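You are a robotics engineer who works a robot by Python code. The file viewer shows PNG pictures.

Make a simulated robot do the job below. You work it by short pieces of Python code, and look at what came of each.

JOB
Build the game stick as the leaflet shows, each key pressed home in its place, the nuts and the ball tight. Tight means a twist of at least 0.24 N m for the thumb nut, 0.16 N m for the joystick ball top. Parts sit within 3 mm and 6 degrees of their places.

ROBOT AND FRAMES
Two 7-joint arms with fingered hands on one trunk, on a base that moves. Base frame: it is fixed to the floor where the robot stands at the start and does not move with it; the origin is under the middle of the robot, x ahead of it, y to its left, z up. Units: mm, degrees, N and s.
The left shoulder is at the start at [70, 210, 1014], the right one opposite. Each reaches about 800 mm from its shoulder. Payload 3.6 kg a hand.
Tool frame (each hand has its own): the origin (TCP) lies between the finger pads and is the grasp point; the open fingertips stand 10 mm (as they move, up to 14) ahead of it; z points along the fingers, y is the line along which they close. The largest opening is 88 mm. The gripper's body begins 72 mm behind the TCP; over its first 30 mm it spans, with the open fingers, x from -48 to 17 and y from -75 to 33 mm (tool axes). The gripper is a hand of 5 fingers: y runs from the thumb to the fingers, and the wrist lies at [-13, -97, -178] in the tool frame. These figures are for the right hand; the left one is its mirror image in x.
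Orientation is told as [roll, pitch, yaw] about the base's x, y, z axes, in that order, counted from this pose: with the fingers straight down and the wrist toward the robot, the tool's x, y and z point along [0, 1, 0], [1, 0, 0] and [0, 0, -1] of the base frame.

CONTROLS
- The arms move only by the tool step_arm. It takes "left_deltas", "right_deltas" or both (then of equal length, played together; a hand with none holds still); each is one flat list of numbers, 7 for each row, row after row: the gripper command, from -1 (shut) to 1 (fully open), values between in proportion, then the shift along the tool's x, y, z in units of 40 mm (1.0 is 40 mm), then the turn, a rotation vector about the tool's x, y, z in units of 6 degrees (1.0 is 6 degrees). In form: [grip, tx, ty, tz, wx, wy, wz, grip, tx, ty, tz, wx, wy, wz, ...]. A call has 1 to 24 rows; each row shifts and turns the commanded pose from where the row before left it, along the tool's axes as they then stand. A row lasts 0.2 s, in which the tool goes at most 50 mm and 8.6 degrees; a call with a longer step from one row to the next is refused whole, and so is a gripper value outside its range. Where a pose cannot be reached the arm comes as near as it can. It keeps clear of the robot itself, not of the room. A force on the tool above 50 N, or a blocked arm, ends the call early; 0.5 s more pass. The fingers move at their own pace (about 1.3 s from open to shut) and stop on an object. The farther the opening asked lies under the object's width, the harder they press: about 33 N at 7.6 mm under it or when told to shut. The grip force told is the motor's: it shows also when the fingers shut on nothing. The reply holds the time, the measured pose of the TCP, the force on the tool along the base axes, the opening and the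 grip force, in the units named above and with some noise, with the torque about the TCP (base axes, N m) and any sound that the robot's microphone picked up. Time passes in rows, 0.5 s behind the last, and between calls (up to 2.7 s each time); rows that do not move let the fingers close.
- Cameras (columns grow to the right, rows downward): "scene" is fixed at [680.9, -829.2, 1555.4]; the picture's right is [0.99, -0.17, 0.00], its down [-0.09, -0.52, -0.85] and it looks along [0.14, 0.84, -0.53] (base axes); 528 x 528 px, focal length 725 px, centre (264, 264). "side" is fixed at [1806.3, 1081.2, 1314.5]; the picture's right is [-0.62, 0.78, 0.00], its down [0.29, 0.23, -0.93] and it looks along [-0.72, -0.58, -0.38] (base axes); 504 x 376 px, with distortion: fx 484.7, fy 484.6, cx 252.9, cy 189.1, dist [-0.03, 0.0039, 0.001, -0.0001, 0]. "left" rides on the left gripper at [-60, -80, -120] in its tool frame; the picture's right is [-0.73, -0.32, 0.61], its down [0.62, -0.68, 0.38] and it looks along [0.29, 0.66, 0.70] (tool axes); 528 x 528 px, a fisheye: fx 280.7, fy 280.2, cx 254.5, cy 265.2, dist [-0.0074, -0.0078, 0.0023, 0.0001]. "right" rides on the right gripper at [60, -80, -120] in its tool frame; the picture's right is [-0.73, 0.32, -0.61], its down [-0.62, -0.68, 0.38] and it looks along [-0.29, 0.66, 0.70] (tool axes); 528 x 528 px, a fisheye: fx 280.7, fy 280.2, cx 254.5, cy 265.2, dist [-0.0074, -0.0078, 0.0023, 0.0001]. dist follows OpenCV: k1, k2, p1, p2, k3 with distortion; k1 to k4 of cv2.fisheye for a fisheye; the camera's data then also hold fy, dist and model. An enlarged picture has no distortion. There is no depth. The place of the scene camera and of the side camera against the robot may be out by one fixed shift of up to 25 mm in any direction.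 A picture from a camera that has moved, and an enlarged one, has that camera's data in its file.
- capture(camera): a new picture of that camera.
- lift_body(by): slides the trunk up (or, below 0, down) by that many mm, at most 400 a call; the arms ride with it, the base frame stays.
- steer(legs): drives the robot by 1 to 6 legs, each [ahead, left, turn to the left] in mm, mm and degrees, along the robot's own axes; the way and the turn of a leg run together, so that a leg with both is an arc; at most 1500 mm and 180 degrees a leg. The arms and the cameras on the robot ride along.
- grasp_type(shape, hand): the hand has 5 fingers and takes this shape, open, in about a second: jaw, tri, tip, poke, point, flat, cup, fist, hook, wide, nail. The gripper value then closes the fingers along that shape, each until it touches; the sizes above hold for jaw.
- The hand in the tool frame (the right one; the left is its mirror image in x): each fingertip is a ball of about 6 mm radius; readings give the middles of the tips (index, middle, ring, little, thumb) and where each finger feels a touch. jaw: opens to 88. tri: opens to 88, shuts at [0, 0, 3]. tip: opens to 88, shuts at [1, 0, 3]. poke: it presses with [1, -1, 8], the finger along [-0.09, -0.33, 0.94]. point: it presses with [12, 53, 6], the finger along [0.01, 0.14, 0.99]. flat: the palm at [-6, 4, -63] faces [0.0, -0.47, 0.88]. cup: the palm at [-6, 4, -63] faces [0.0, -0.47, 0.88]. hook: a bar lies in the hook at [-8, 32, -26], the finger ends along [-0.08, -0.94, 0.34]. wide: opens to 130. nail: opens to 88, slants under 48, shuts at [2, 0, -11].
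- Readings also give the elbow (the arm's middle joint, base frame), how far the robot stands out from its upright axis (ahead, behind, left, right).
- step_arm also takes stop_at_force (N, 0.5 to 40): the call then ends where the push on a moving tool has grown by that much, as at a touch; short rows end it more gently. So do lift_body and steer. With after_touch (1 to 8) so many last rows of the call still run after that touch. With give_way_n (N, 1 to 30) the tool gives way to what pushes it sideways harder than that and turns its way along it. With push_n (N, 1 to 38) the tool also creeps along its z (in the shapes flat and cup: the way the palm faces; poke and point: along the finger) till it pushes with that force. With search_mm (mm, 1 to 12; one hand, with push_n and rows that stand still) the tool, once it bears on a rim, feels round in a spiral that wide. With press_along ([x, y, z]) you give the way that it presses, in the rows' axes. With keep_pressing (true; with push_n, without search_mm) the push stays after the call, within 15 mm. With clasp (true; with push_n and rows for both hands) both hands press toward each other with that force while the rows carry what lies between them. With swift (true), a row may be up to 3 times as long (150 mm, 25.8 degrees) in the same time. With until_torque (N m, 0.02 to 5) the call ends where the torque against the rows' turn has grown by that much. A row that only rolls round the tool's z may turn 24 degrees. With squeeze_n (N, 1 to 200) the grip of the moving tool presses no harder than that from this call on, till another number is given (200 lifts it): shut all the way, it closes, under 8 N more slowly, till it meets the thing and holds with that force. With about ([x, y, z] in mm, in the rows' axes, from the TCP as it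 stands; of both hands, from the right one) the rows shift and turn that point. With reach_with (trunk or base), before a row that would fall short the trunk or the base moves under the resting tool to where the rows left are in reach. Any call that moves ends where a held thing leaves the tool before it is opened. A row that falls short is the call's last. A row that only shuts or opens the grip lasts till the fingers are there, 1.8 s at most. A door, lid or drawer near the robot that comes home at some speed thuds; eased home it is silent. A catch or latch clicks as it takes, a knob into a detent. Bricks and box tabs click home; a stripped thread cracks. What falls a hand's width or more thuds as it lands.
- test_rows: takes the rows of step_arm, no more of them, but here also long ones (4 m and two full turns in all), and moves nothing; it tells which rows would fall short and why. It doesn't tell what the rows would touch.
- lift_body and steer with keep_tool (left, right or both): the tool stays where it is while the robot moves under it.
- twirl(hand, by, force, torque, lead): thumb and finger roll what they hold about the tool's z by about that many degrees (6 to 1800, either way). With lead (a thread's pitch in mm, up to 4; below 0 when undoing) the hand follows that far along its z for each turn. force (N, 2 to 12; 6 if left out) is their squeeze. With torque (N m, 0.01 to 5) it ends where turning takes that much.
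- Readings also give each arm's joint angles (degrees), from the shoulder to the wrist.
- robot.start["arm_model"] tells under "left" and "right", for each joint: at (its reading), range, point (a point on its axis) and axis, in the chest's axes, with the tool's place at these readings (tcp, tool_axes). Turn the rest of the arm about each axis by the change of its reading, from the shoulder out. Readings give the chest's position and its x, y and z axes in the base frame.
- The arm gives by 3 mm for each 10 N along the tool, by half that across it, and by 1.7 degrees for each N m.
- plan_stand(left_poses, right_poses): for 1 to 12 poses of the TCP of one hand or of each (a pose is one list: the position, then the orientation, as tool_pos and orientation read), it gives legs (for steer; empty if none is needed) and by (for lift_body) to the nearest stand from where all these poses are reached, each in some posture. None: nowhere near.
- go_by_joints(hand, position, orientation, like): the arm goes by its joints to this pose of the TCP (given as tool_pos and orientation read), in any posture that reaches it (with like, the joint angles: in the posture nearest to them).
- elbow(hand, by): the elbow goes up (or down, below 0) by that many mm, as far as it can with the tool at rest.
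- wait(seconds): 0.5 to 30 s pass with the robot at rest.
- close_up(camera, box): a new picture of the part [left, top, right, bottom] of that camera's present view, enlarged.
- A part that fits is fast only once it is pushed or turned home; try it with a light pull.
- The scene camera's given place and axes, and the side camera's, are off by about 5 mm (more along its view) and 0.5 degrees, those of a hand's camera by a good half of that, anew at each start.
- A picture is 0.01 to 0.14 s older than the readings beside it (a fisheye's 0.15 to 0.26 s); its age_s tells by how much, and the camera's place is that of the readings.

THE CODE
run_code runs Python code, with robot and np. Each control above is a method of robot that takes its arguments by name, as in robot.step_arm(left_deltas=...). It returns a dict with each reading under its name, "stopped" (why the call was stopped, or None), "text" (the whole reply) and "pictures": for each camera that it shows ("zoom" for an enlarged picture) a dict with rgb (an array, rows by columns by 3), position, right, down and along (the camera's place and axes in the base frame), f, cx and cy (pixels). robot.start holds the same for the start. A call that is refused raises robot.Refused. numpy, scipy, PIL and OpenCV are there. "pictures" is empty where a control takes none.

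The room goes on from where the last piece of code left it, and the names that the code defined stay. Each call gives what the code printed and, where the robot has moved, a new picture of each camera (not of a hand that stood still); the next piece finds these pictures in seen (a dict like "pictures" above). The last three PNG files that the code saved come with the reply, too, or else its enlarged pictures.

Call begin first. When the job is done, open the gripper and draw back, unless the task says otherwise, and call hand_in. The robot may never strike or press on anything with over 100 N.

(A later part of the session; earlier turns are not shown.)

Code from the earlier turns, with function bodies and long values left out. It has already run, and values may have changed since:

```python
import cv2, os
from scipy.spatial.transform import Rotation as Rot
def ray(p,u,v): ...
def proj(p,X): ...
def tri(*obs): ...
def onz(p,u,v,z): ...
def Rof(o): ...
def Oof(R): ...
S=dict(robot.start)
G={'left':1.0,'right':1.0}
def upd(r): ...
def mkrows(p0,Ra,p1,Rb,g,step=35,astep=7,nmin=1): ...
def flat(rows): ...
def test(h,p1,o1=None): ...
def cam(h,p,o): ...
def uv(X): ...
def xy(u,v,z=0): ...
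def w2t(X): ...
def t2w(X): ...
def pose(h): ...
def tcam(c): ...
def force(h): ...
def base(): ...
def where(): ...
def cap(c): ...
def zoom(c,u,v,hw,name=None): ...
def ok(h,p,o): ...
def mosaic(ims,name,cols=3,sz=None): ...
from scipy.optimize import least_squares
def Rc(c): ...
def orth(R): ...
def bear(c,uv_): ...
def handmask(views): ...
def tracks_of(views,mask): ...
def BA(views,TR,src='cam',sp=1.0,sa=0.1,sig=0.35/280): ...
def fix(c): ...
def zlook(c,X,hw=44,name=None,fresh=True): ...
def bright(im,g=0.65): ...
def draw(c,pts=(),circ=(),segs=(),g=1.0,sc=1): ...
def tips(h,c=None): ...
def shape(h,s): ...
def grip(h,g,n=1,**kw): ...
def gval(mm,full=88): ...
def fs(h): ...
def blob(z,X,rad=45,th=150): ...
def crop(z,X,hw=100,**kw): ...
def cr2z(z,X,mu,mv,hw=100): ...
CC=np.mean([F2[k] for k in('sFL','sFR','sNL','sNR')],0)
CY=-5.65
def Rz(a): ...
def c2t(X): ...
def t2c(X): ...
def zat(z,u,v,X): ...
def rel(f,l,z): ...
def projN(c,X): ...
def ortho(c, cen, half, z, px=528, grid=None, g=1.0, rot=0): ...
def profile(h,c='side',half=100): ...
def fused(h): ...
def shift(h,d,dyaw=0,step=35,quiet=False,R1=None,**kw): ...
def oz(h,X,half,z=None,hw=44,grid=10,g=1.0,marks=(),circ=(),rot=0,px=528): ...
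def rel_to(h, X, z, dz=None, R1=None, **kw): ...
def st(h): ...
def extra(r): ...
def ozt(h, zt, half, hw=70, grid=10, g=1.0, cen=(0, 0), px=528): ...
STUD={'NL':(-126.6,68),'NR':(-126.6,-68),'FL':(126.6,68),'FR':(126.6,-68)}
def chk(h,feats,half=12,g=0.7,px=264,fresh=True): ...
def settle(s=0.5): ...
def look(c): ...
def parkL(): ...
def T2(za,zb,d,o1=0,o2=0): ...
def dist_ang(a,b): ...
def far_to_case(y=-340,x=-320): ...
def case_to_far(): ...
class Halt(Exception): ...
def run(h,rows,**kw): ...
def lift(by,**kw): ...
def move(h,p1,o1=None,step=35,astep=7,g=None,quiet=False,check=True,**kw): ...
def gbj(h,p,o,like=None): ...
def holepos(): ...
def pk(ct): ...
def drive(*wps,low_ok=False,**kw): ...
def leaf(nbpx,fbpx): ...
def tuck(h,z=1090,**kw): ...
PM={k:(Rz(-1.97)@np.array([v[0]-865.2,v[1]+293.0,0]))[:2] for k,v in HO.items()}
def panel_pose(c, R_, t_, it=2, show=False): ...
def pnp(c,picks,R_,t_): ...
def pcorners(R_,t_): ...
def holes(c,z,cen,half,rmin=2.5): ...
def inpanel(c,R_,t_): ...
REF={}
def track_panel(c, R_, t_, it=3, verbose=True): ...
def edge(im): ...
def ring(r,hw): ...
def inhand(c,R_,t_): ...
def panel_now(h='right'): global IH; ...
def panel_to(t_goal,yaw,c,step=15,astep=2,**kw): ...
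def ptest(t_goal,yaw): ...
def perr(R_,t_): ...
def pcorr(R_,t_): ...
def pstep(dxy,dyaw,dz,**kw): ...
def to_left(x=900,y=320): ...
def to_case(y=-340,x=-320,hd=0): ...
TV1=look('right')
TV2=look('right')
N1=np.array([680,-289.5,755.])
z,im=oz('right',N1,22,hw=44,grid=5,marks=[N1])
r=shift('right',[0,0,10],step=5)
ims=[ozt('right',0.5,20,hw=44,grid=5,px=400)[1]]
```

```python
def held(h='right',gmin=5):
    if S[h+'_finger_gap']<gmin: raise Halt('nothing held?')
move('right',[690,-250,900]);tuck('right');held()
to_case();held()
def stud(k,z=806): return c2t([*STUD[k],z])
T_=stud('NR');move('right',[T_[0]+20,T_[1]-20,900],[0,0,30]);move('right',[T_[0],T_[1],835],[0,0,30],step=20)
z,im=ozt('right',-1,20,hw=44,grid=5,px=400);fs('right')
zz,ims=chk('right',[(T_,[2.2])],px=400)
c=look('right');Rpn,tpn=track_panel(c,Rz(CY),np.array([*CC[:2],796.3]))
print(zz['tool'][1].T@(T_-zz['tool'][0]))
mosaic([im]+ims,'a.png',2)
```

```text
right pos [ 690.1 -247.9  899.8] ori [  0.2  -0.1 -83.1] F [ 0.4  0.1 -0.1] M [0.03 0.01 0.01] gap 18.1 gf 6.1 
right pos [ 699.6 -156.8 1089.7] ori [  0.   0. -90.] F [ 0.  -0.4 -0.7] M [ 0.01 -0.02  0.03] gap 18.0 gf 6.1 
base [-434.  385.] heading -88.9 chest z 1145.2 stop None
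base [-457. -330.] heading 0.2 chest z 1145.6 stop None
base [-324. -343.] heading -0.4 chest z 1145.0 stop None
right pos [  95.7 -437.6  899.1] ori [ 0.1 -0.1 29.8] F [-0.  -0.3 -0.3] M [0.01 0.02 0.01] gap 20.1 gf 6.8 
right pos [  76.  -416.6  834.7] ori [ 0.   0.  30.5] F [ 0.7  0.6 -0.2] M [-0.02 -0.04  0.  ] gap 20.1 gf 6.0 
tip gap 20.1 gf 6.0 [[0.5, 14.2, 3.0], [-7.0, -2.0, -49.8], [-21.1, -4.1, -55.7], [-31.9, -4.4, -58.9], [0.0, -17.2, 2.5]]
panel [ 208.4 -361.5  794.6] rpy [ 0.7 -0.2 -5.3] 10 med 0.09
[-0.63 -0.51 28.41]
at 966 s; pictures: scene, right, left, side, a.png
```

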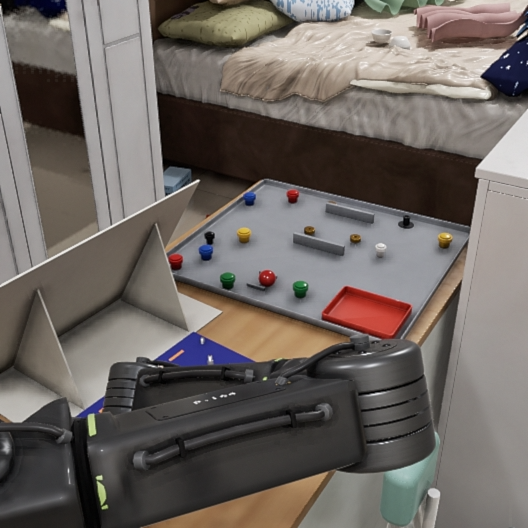

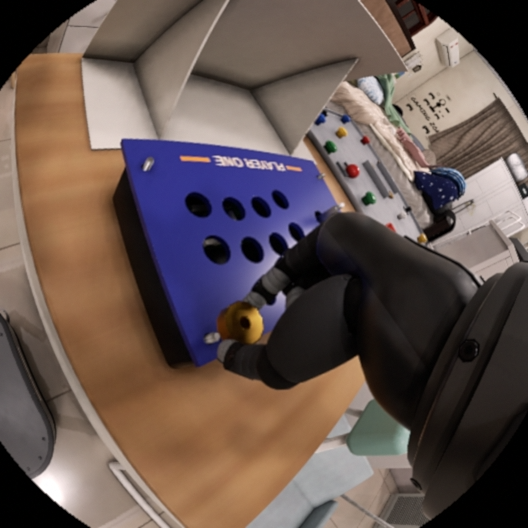

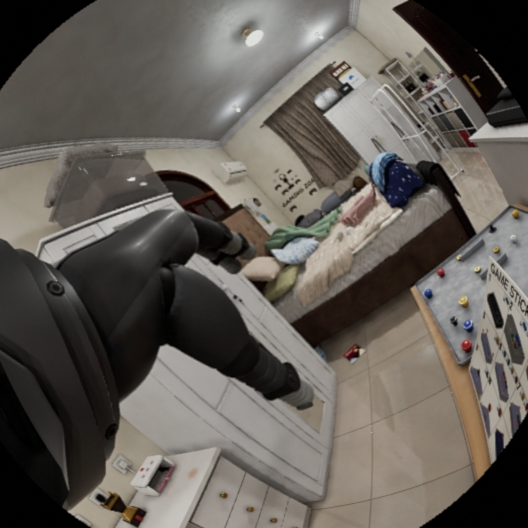

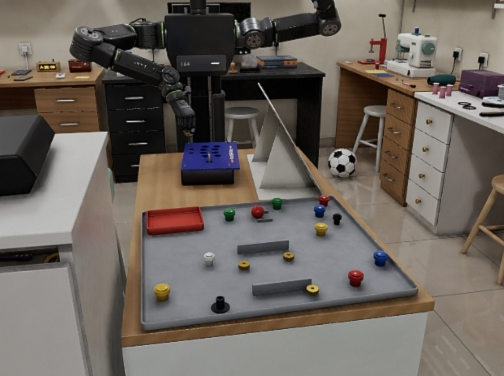

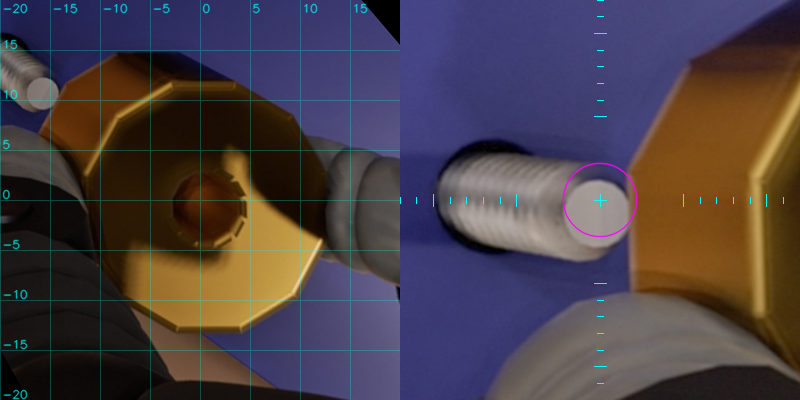

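```python
R=zz['tool'][1];shift('right',R@[-0.5,-1.8,15],step=6)
settle();print(fused('right')[0])
r=shift('right',[0,0,-9],step=1,stop_at_force=2);extra(r)
z,im=ozt('right',-1,20,hw=44,grid=5,px=400);fs('right');print(z['tool'][0]);st('right')
z2=zlook('side',T_+[0,0,15],44)
mosaic([im,cv2.resize(z['rgb'],(400,400)),cv2.resize(z2['rgb'],(400,400))],'a.png',3)
```

```text
right pos [  75.  -417.1  820.7] ori [ 0.   0.  30.5] F [-0.4  0.7 -0.8] M [ 0.01 -0.01  0.  ] gap 20.1 gf 5.8 
[  73.47 -418.    818.61]
right pos [  73.9 -418.1  815.3] ori [ 0.   0.  30.5] F [-0.6  0.   1.3] M [ 0.    0.01 -0.01] gap 20.6 gf 6.5 STOP stopped in row 8 (right hand): the force on the tool changed by as much as was asked; the commanded pose now l
['right_touch: [[0.0, 10.9, 3.0], -, -, -, [0.2, -12.6, 2.1]]', 'stops so far: 4, the hardest at 60 N', "stopped in row 8 (right hand): the force on the tool changed by as much as was asked; the commanded pose now lies on the row's line, as far along as the tool got"]
tip gap 20.6 gf 5.9 [[0.5, 14.2, 3.0], [-7.0, -2.0, -49.8], [-21.1, -4.1, -55.7], [-31.9, -4.4, -58.9], [0.4, -17.5, 1.3]]
[  72.67 -418.02  814.95]
right pos [  73.9 -418.1  815.3] ori [ 0.   0.  30.5] F [-0.  -0.6  1.3] M [ 0.03 -0.    0.03] gap 20.6 gf 5.9 STOP stopped in row 8 (right hand): the force on the tool changed by as much as was asked; the commanded pose now l
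at 971 s; pictures: scene, right, side, a.png
```

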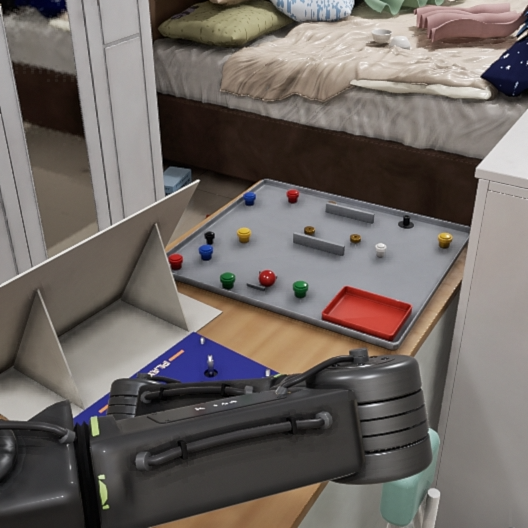

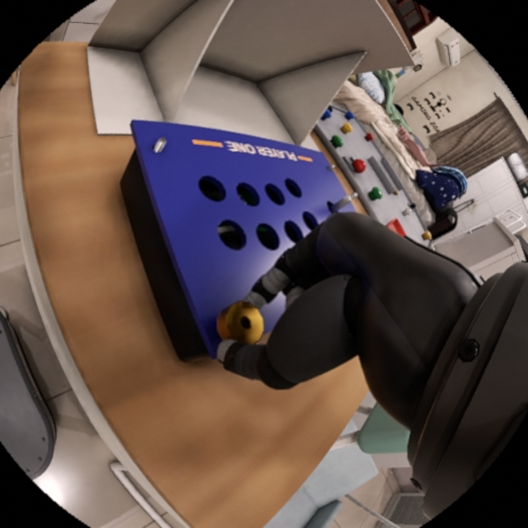

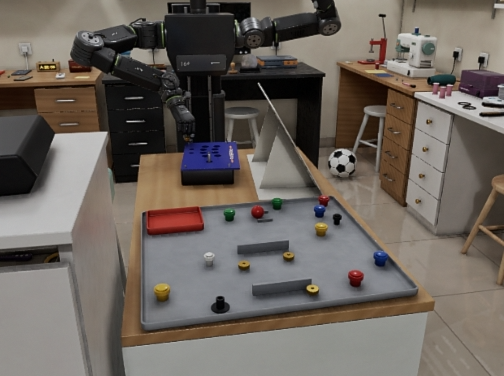

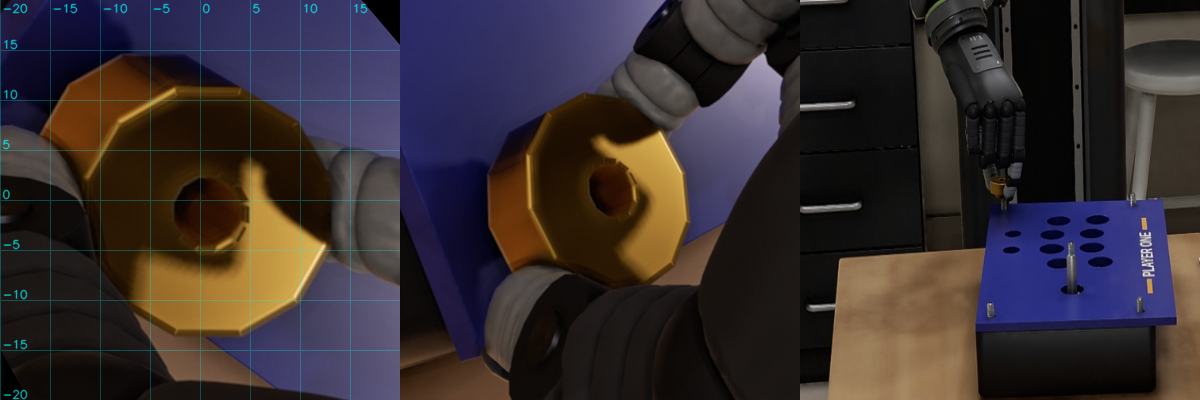

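```python
PZ=796.3;PT=np.array([*CC[:2],PZ])
LK=dict(REF['keys'])
for k in('F2','B1','B2','B3'): LK[k]=(PM[k],ring(12.2,15),15)
for k in('S1','S2'): LK[k]=(PM[k],ring(8.0,11),11)
for k in('FL','FR','NL'): LK.pop(k)
def locate(c,verbose=True,skip=()):
    # corrects the camera and tool pose of picture c so that the panel lies at its nominal place
    c=dict(c);R_=Rz(CY);c0=dict(c);x=np.zeros(6)
    for it in range(3):
        cc=inpanel(c,R_,PT);obs=[]
        for k,(pt,tmpl,hw) in LK.items():
            if k in skip: continue
            X=c2t([*pt,PZ]);u,v=proj(c,X)
            if not(12<u<516 and 12<v<516) or np.hypot(u-254,v-265)>305 or np.linalg.norm(X-c['position'])>330: continue
            m=4;im=edge(ortho(cc,pt,hw+m,0,px=int((hw+m)*8)))
            s=cv2.matchTemplate(im,tmpl,cv2.TM_CCOEFF_NORMED);_,mx,_,(u,v)=cv2.minMaxLoc(s)
            if mx>0.42 and 0<u<s.shape[1]-1 and 0<v<s.shape[0]-1:
                du=0.5*(s[v,u-1]-s[v,u+1])/(s[v,u-1]-2*s[v,u]+s[v,u+1]);dv=0.5*(s[v-1,u]-s[v+1,u])/(s[v-1,u]-2*s[v,u]+s[v+1,u])
                W=c2t([pt[0]+(u+du-m*4)/4,pt[1]-(v+dv-m*4)/4,PZ])-c['position'];obs.append((k,X,Rc(c).T@W/np.linalg.norm(W)))
        if len(obs)<3:
            if verbose: print('locate: few',[o[0] for o in obs])
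            return c0
        M=np.array([o[1] for o in obs]);B=np.array([o[2] for o in obs]);p0,Rt0=c0['tool']
        def model(x):
            dR=Rot.from_rotvec(x[3:],degrees=True).as_matrix();return p0+x[:3]+dR@(c0['position']-p0),dR
        def res(x):
            pos,dR=model(x);d=M-pos;L=np.linalg.norm(d,axis=1)[:,None];r=((d/L-B@(dR@Rc(c0)).T)*L).ravel()/0.2
            return np.r_[np.sign(r)*np.sqrt(2*np.log1p(r*r/2)),x[:3]/1.2,x[3:]/0.12]
        s=least_squares(res,x);x=s.x;pos,dR=model(x)
        c['position']=pos;c['right'],c['down'],c['along']=(dR@Rc(c0)).T;c['tool']=(p0+x[:3],dR@Rt0)
    if verbose: print('locate',x.round(2),len(obs),'med',np.median(np.abs(s.fun[:-6])*0.2).round(2))
    c['corr']=(p0,x)
    return c
def apply_corr(z,c):
    if 'corr' not in c: return z
    p0,x=c['corr'];dR=Rot.from_rotvec(x[3:],degrees=True).as_matrix();z=dict(z)
    z['position']=p0+x[:3]+dR@(z['position']-p0);z['right'],z['down'],z['along']=(dR@Rc(z)).T;z['tool']=(p0+x[:3],dR@z['tool'][1]);return z
c=locate(look('right'));p,R=c['tool'];print(p,'stud in tool',R.T@(T_-p))
zN=apply_corr(zlook('right',stud('NL'),44,fresh=False),c)
mosaic([ortho(zN,stud('NL'),10,806,px=400,grid=2,rot=CY),ortho(zN,stud('NL'),10,796.3,px=400,grid=2,rot=CY)],'a.png',2)
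```

```text
locate [ 1.32 -0.94  0.14 -0.03  0.05 -0.13] 5 med 0.07
[  73.99 -418.95  815.1 ] stud in tool [0.22 1.9  9.1 ]
at 971 s; pictures: a.png
```

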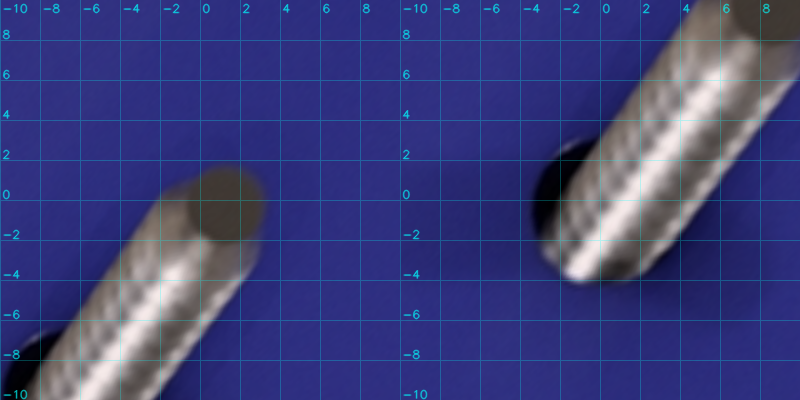

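```python
SOFFP=np.array([0,-1.0,0])
shift('right',R@[0.4,0.3,0.3],quiet=True)
r=upd(robot.twirl(hand='right',by=360,lead=1.0,force=6));st('right');extra(r);print(r.keys()-S.keys());fs('right')
c=locate(look('right'));print(c['tool'][0])
z,im=ozt('right',-1,20,hw=44,grid=5,px=400)
z2=zlook('side',T_+[0,0,5],44)
mosaic([im,cv2.resize(z['rgb'],(400,400)),cv2.resize(z2['rgb'][130:330,150:350],(400,400),interpolation=cv2.INTER_CUBIC)],'a.png',3)
```

```text
right pos [  73.1 -417.7  814.4] ori [ 0.   0.  30.5] F [ 0.2 -0.8 -0.1] M [ 0.01 -0.01  0.03] gap 28.7 gf 0.1 STOP it turns too hard, or the strokes slip, at about 0.01 N m
['stops so far: 4, the hardest at 60 N', 'fingers rolled: 351.0', 'strokes: 11', 'stopped: it turns too hard, or the strokes slip, at about 0.01 N m']
set()
tip gap 28.7 gf 0.1 [[6.4, 18.2, 3.5], [-6.9, -1.6, -43.1], [-20.9, -4.2, -48.4], [-31.3, -5.4, -56.2], [-6.1, -20.5, 1.5]]
locate [ 1.33 -0.96 -0.3  -0.05  0.06 -0.11] 6 med 0.07
[  73.93 -418.98  813.48]
at 994 s; pictures: scene, right, side, a.png
```

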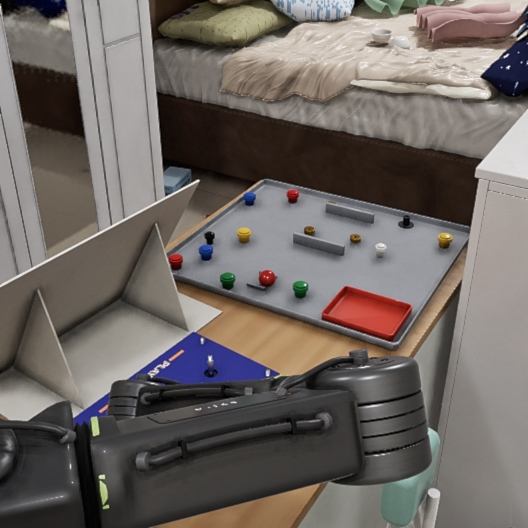

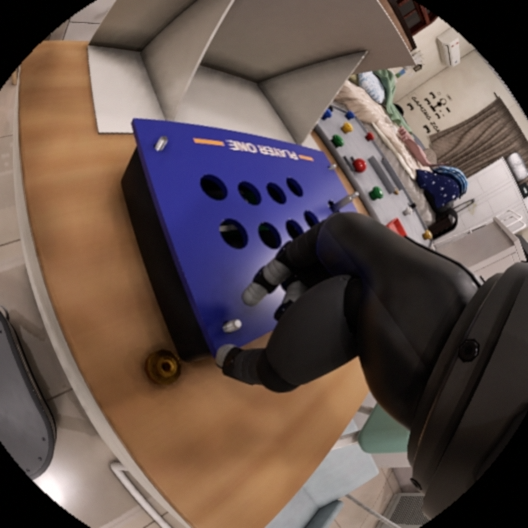

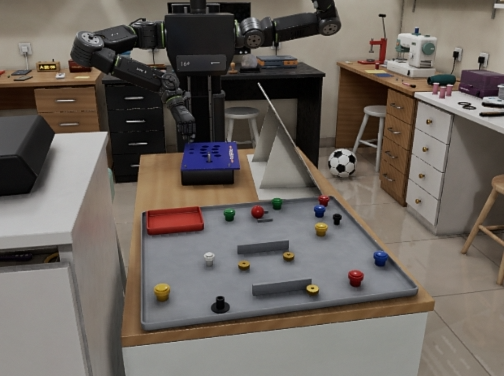

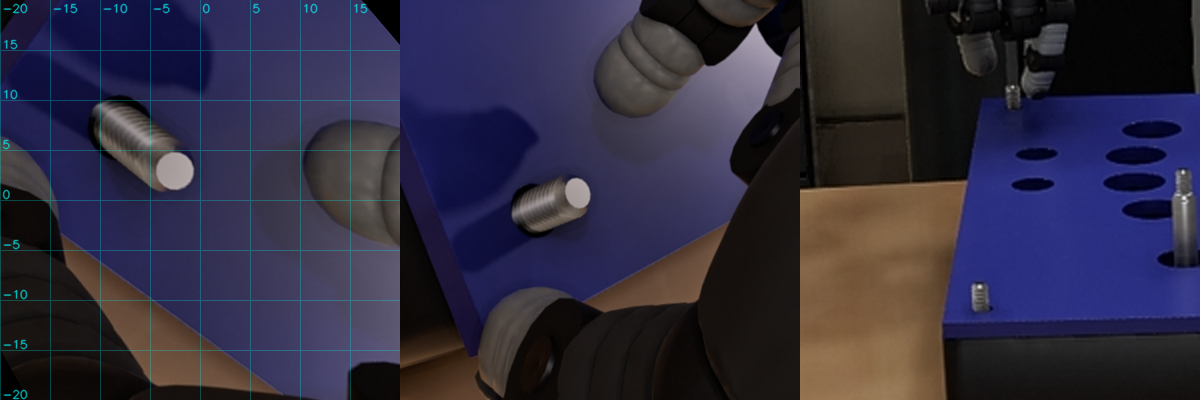

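```python
print('nut',onz(c,164,366,752),t2c(onz(c,164,366,752)))
SV=[]
def studview():
    c=locate(look('right'));SV.append({k:apply_corr(zlook('right',stud(k),44,fresh=False),c) for k in STUD});return c
shift('right',[0,0,30],step=15)
for p,o in[([140,-430,880],[0,0,10]),([230,-400,890],[0,0,60]),([270,-450,880],[0,0,15])]:
    move('right',p,o,quiet=True);c=studview()
    if len(SV)==1: zn=apply_corr(zlook('right',[50,-400,752],44,fresh=False),c)
mosaic([ortho(v[k],stud(k),8,806,px=240,grid=2,rot=CY) for v in SV for k in STUD],'a.png',4)
mosaic([ortho(zn,[50,-400],40,752,grid=10)],'b.png',1)
```

```text
nut [  45.19 -423.68  752.  ] [-156.19  -76.84  752.  ]
right pos [  72.7 -417.9  842.7] ori [ 0.1  0.  30.5] F [ 0.  -0.5  0.8] M [ 0.02  0.02 -0.01] gap 10.6 gf 0.0 
locate [ 1.24 -0.65  0.19 -0.12  0.13 -0.07] 15 med 0.06
locate [ 0.8  -1.06 -0.59 -0.08  0.03 -0.12] 14 med 0.05
locate [ 0.58  0.05  0.12 -0.02  0.02 -0.18] 8 med 0.03
at 1002 s; pictures: scene, right, side, a.png, b.png
```

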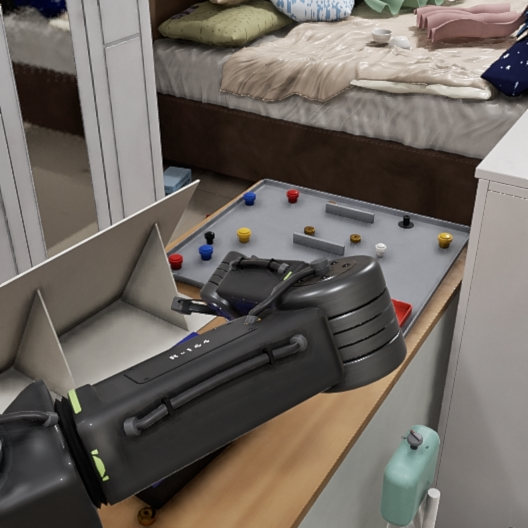

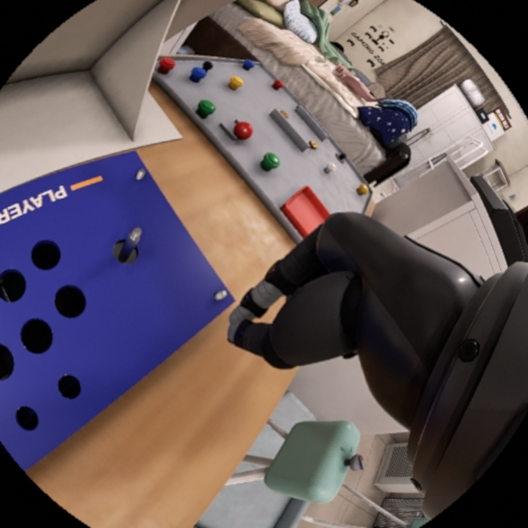

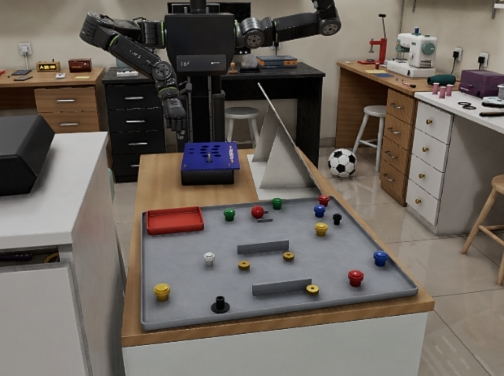

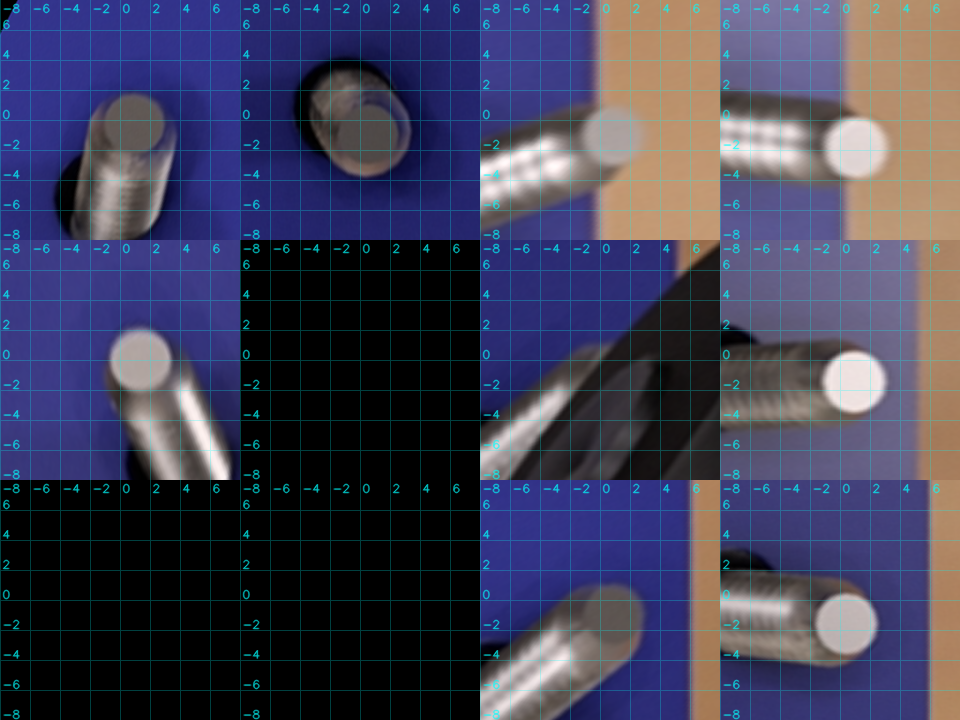

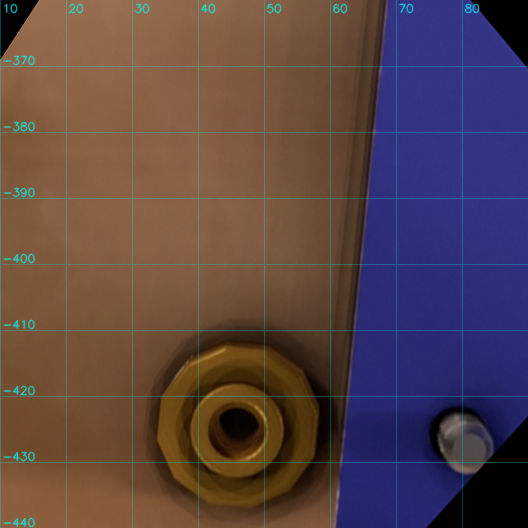

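```python
grip('right',gval(38));move('right',[150,-470,1000],[0,0,20])
za=zoom('scene',146,506,22);zb=zoom('side',313,289,22);zc=zoom('scene',293,267,22)
mosaic([bright(cv2.resize(z['rgb'],(500,500)),.7) for z in(za,zb,zc)],'a.png',3)
```

```text
right pos [ 150.7 -469.3 1000.9] ori [-0.4 -0.3 20.1] F [ 0.1 -0.9 -0.5] M [-0.   -0.01  0.  ] gap 38.0 gf 0.1
at 1005 s; pictures: scene, right, side, a.png
```

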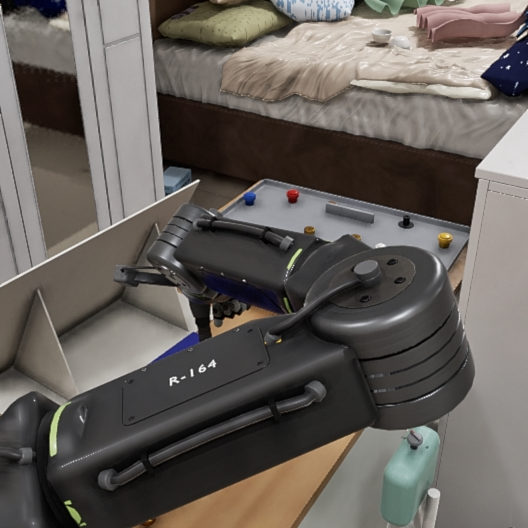

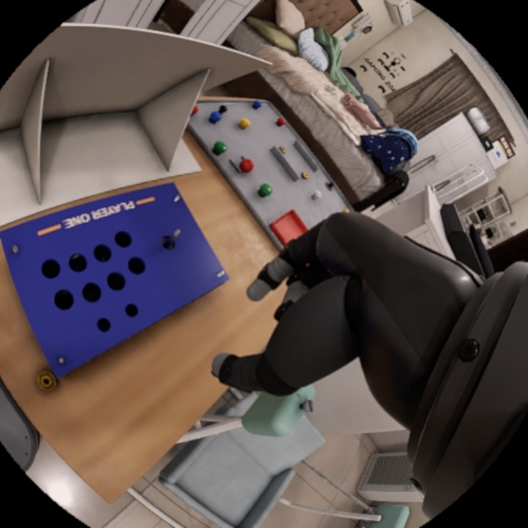

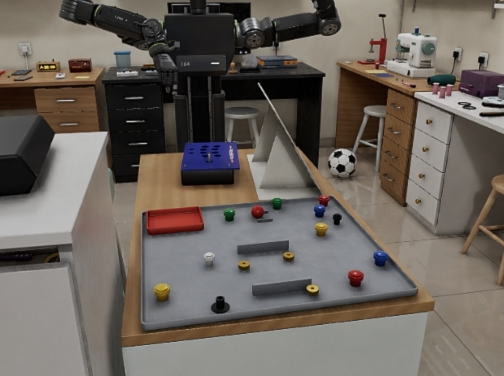

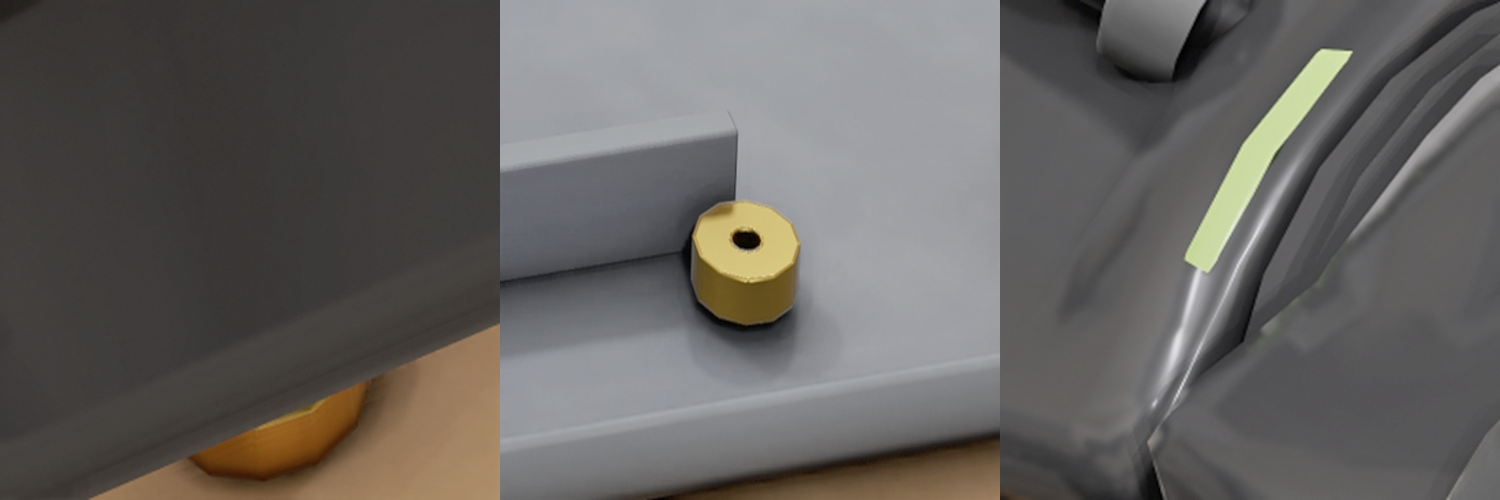

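```python
NF=np.array([46,-424.3,752.])
move('right',[110,-520,800],[0,0,60])
z=zlook('right',NF,22)
mosaic([bright(z['rgb'],.7),ortho(z,NF,22,752,grid=5,g=0.7)],'a.png',2);print(z['position'])
```

```text
right pos [ 106.9 -520.7  798.7] ori [ 0.4 -0.3 60. ] F [-0.8 -0.9  0.8] M [-0.02 -0.01 -0.01] gap 38.0 gf 0.1 
[  19.15 -557.98  917.67]
at 1007 s; pictures: scene, right, side, a.png
```

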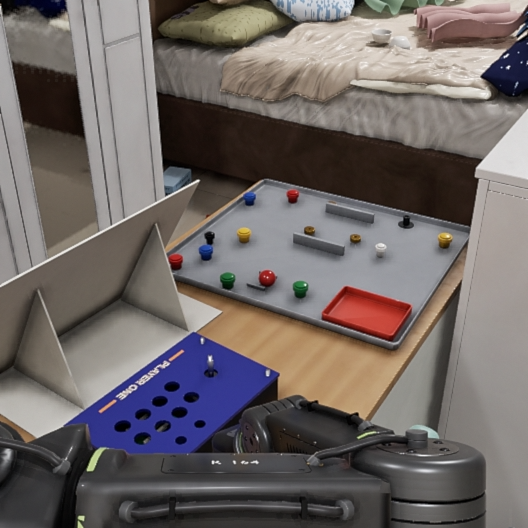

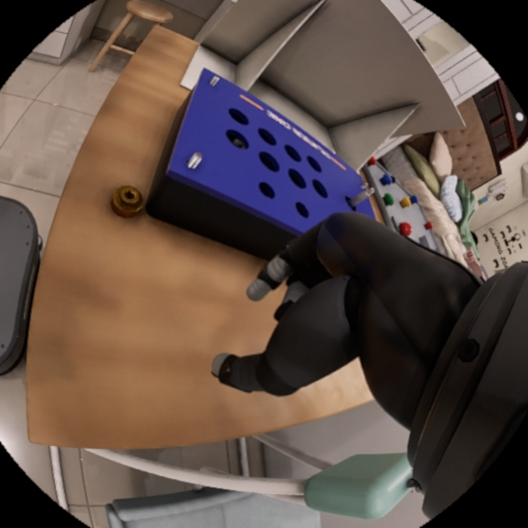

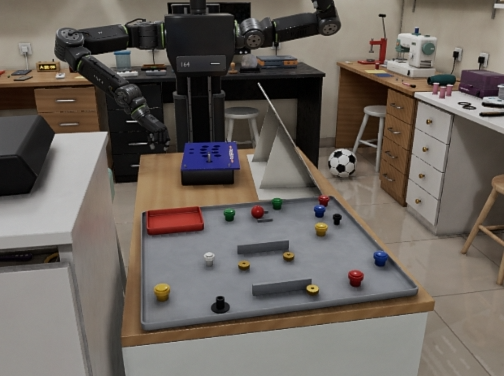

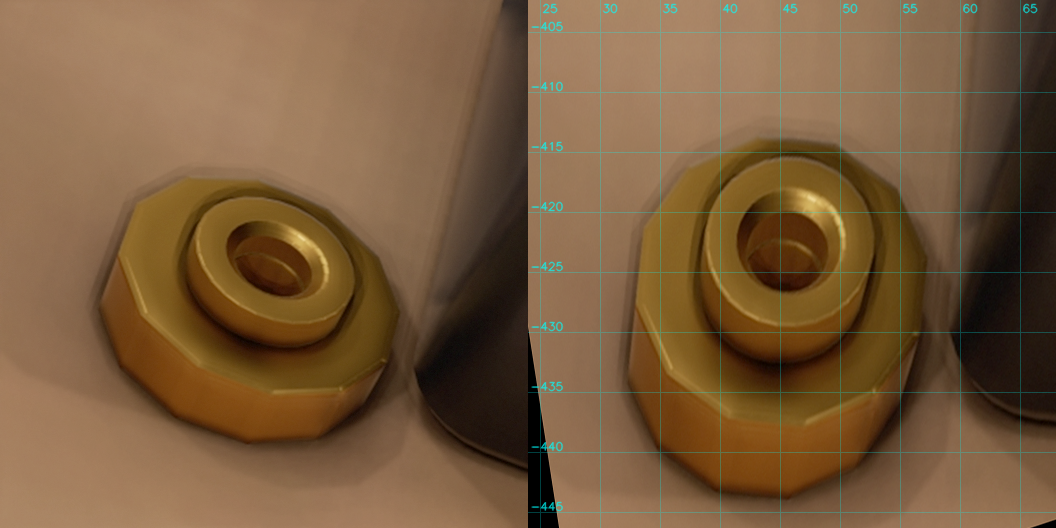

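```python
def Ry(a): return Rot.from_euler('y',a,degrees=True).as_matrix()
def Rx(a): return Rot.from_euler('x',a,degrees=True).as_matrix()
NF=np.array([45.3,-424.6,748.2])
Rf=Ry(-75)@Rof([0,0,90]);print(Rf,Oof(Rf))
pf=NF-Rf@[0,-0.7,2.7];print(pf)
for n,t in dict(cam=(60,-80,-120),wrist=(-13,-97,-178),little=(-37,20,-25)).items(): print(n,(pf+Rf@np.array(t,float)).round())
move('right',[110,-520,900],[0,0,45]);tuck('right')
drive(('m',-520,-340));lift(-130)
print(test('right',pf+[-30,0,120],Rf).split('\n')[0][:300]);print(test('right',pf,Rf).split('\n')[0][:300])
```

```text
[[-0.26  0.    0.97]
 [ 0.    1.    0.  ]
 [-0.97  0.   -0.26]] [-75.   0.  90.]
[  42.69 -423.9   748.9 ]
cam [ -89. -504.  722.]
wrist [-126. -521.  808.]
little [  28. -404.  791.]
right pos [ 110.7 -518.9  899.7] ori [-0.1  0.1 45.1] F [-0.1 -0.1  0. ] M [-0.03  0.04  0.01] gap 38.0 gf 0.0 
right pos [ 144.3 -534.5 1089.4] ori [-0.1 -0.1 -0.5] F [ 0.9  0.  -0.4] M [-0.06 -0.02  0.01] gap 38.0 gf 0.0 
base [-523. -339.] heading -0.2 chest z 1146.8 stop None
chest 1017.5 None
every row is in reach
every row is in reach
at 1016 s; pictures: scene, right, left, side
```

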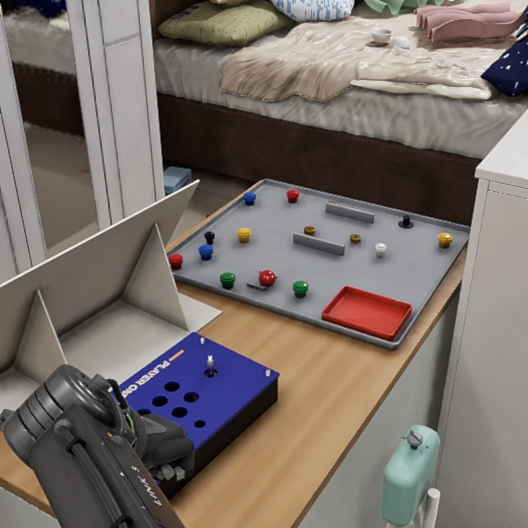

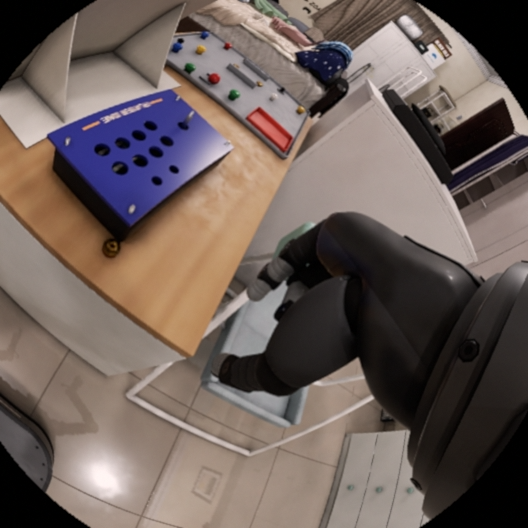

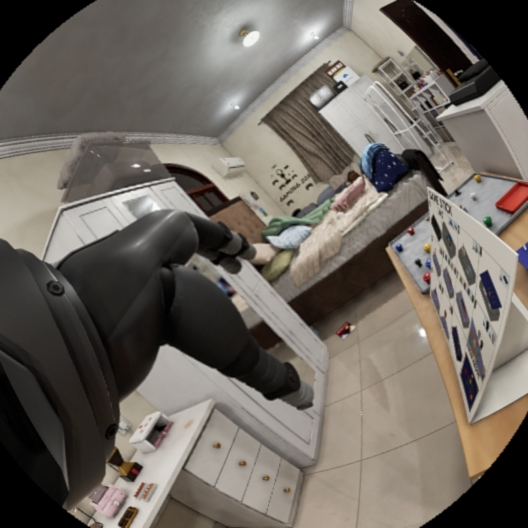

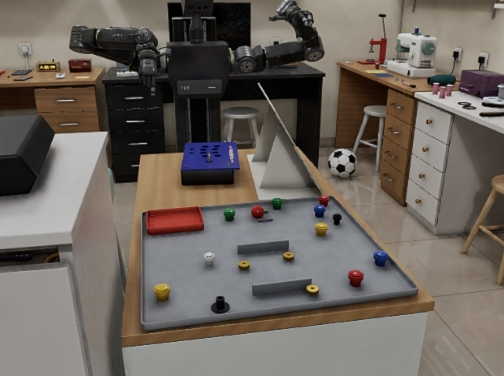

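```python
import inspect
where(); st('right')
```

```text
base [-523. -339.] heading -0.2 chest z 1017.5 stop None
right pos [ -53.7 -532.6  959.3] ori [-0.2 -0.1 -0.5] F [ 0.  -0.4 -0.2] M [0.   0.01 0.01] gap 38.0 gf 0.0 
at 1016 s; pictures: none, as the robot has not moved
```

```python
a=look('right');b=look('scene');c=look('side')
zz,im=oz('right',np.array(NF),40,hw=60)
mosaic([a['rgb'],b['rgb'],im,c['rgb']],'a.png',2)
print(Oof(Rf),pf)
```

```text
[-75.   0.  90.] [  42.69 -423.9   748.9 ]
at 1017 s; pictures: scene, side, a.png
```

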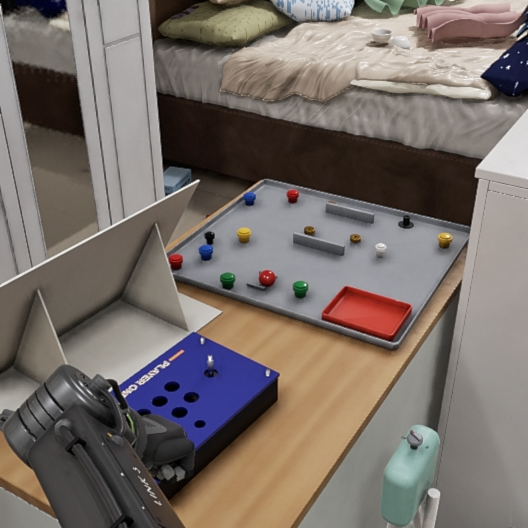

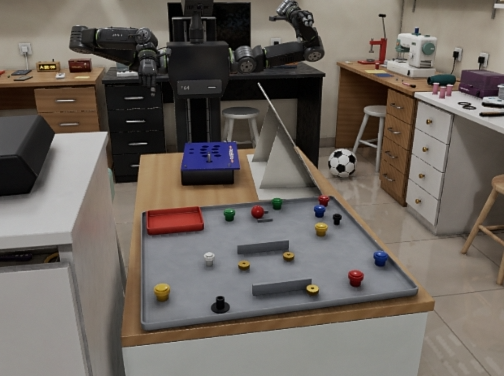

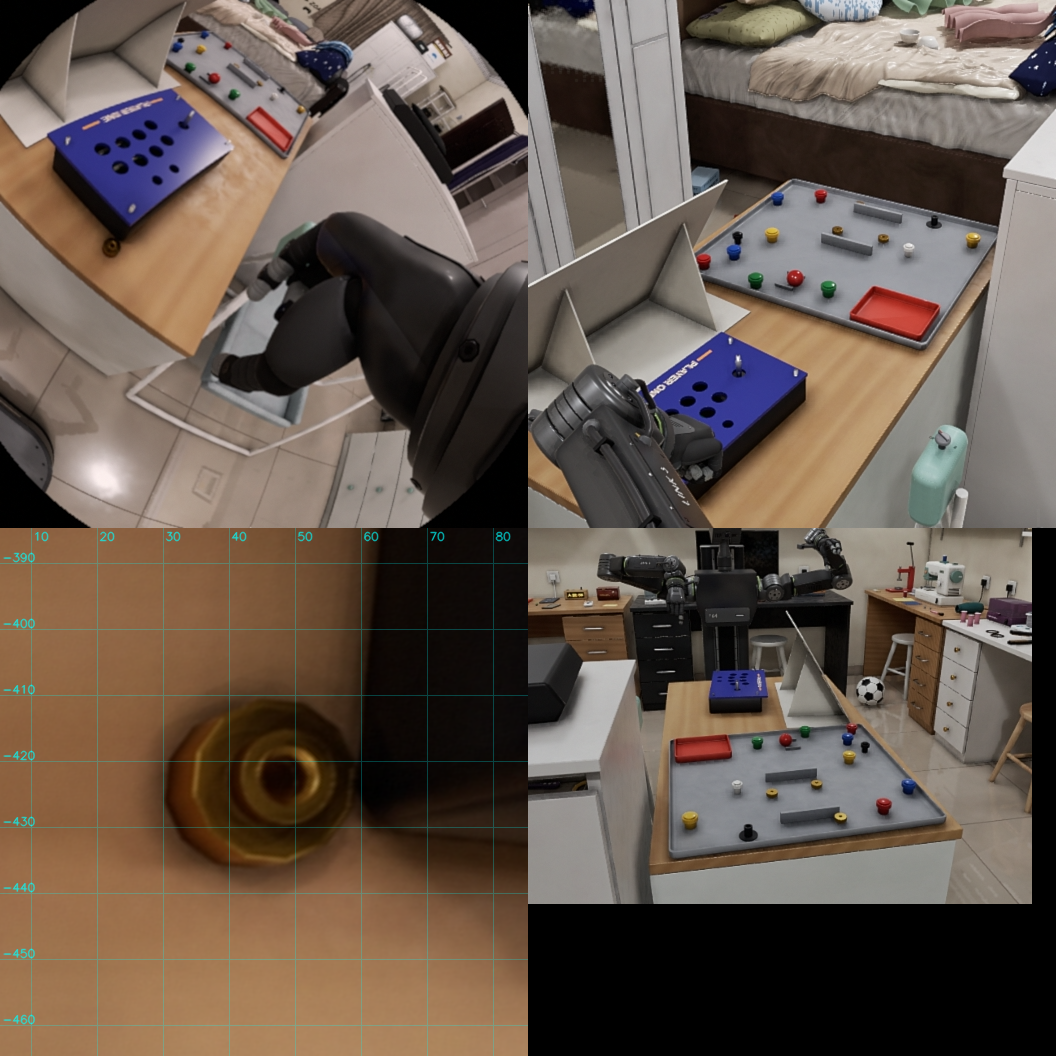

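```python
G['right']=gval(38)
move('right',pf+[-40,0,120],Rf)
a=look('right');b=look('scene')
zz,im=oz('right',np.array(NF),40,hw=60)
mosaic([a['rgb'],b['rgb'],im],'a.png',2)
print({k:v for k,v in S.items() if 'right' in k})
```

```text
right pos [   0.5 -422.8  867.6] ori [-75.    0.1  90.1] F [-0.3 -1.   0.3] M [-0.02 -0.03  0.  ] gap 38.0 gf 0.1 
{'right_tool_pos': [609.5, -195.0, 867.7], 'right_orientation': [-75.0, 0.1, 138.9], 'right_contact_force': [0.7, -0.7, -0.7], 'right_moment': [0.0, 0.02, -0.01], 'right_finger_gap': 38.0, 'right_gripper_force': 0.0, 'right_shape': 'tip', 'right_fingertips': [[0.7, 25.1, 3.6], [-6.4, -2.9, -39.2], [-20.8, -5.5, -46.4], [-31.4, -6.7, -51.7], [-0.2, -26.1, 4.0]], 'right_joint angles': [103.7, 51.5, -125.5, 131.8, -20.1, -41.1, 32.1], 'right_elbow': [712.5, -611.5, 1051.7], 'right_mean force': [-0.17, -0.28, -0.32], "right joints allow a turn about the tool's z of": [160.0, -160.0], 'stopped in row 8 (right hand)': "the force on the tool changed by as much as was asked; the commanded pose now lies on the row's line, as far along as the tool got", 'right_touch': [[0.1, 11.5, 3.2], None, None, None, [-0.1, -12.8, 2.6]], 'stopped in row 4 (right hand)': "the force on the tool changed by as much as was asked; the commanded pose now lies on the row's line, as far along as the tool got", 'stopped in row 9 (right hand)': "the force on the tool changed by as much as was asked; the commanded pose now lies on the row's line, as far along as the tool got", 'stopped in row 11 (right hand)': "the force on the tool changed by as much as was asked; the commanded pose now lies on the row's line, as far along as the tool got", 'stopped in row 14 (right hand)': 'the force on the tool passed its limit at 53 N (the readings are from after the stop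); the commanded pose is now the measured one', 'stopped in row 3 (right hand)': 'the force on the tool passed its limit at 60 N (the readings are from after the stop); the commanded pose is now the measured one', 'right hand out of reach, approached as far as the arm can': 'row 1', 'stopped in row 17 (right hand)': "the force on the tool changed by as much as was asked; the commanded pose now lies on the row's line, as far along as the tool got", 'stopped in row 5 (right hand)': "the force on the tool changed by as much as was asked; the commanded pose now lies on the row's line, as far along as the tool got"}
at 1021 s; pictures: scene, right, side, a.png
```

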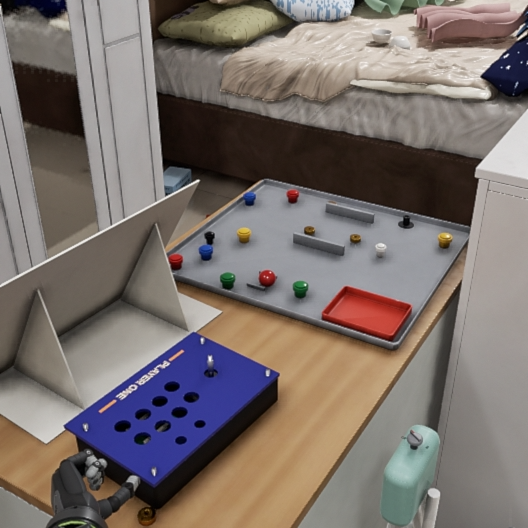

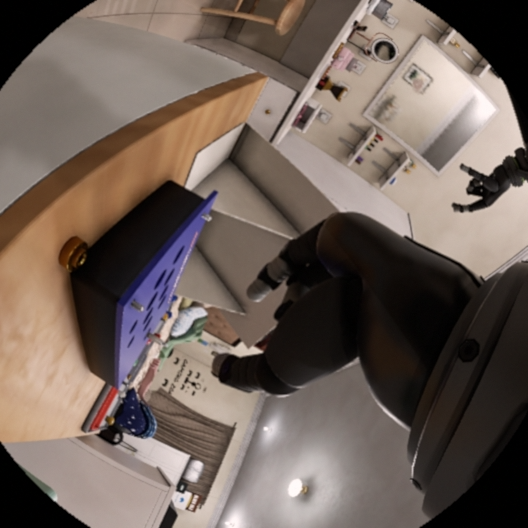

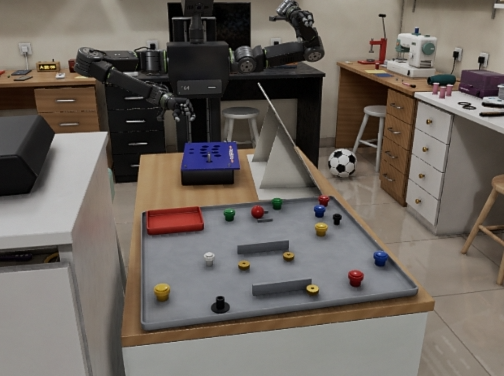

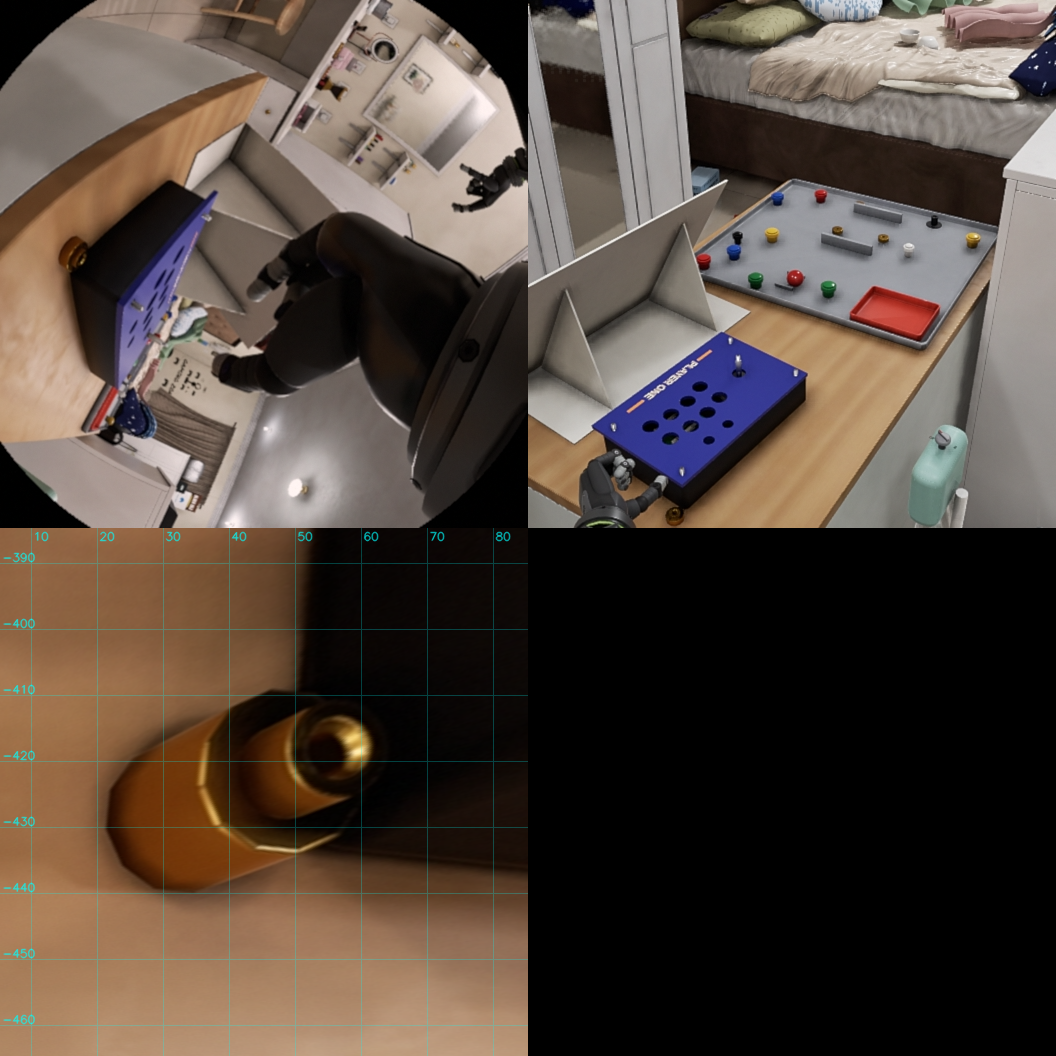

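```python
for k in [k for k in S if k.startswith('stopped in') or k.startswith('right hand out')]: del S[k]
move('right',pf+[-12,0,70],Rf)
move('right',pf+[-6,0,32],Rf,stop_at_force=4)
a=look('right');b=zlook('scene',np.array(NF),50)
zz,im=oz('right',np.array(NF),40,hw=60)
mosaic([a['rgb'],b['rgb'],im,zz['rgb']],'a.png',2);print(a['tool'][0],a['position'])
```

```text
right pos [  31.1 -424.8  821.2] ori [-75.1   0.   90.1] F [-0.6 -0.8  0.2] M [-0.05  0.03 -0.02] gap 38.0 gf 0.1 
right pos [  38.7 -423.6  780.4] ori [-75.1   0.   90.1] F [-0.8 -0.   0.6] M [-0.03  0.03  0.  ] gap 38.0 gf 0.1 
[  38.26 -423.9   779.83] [ -92.22 -498.81  754.29]
at 1025 s; pictures: scene, right, side, a.png
```

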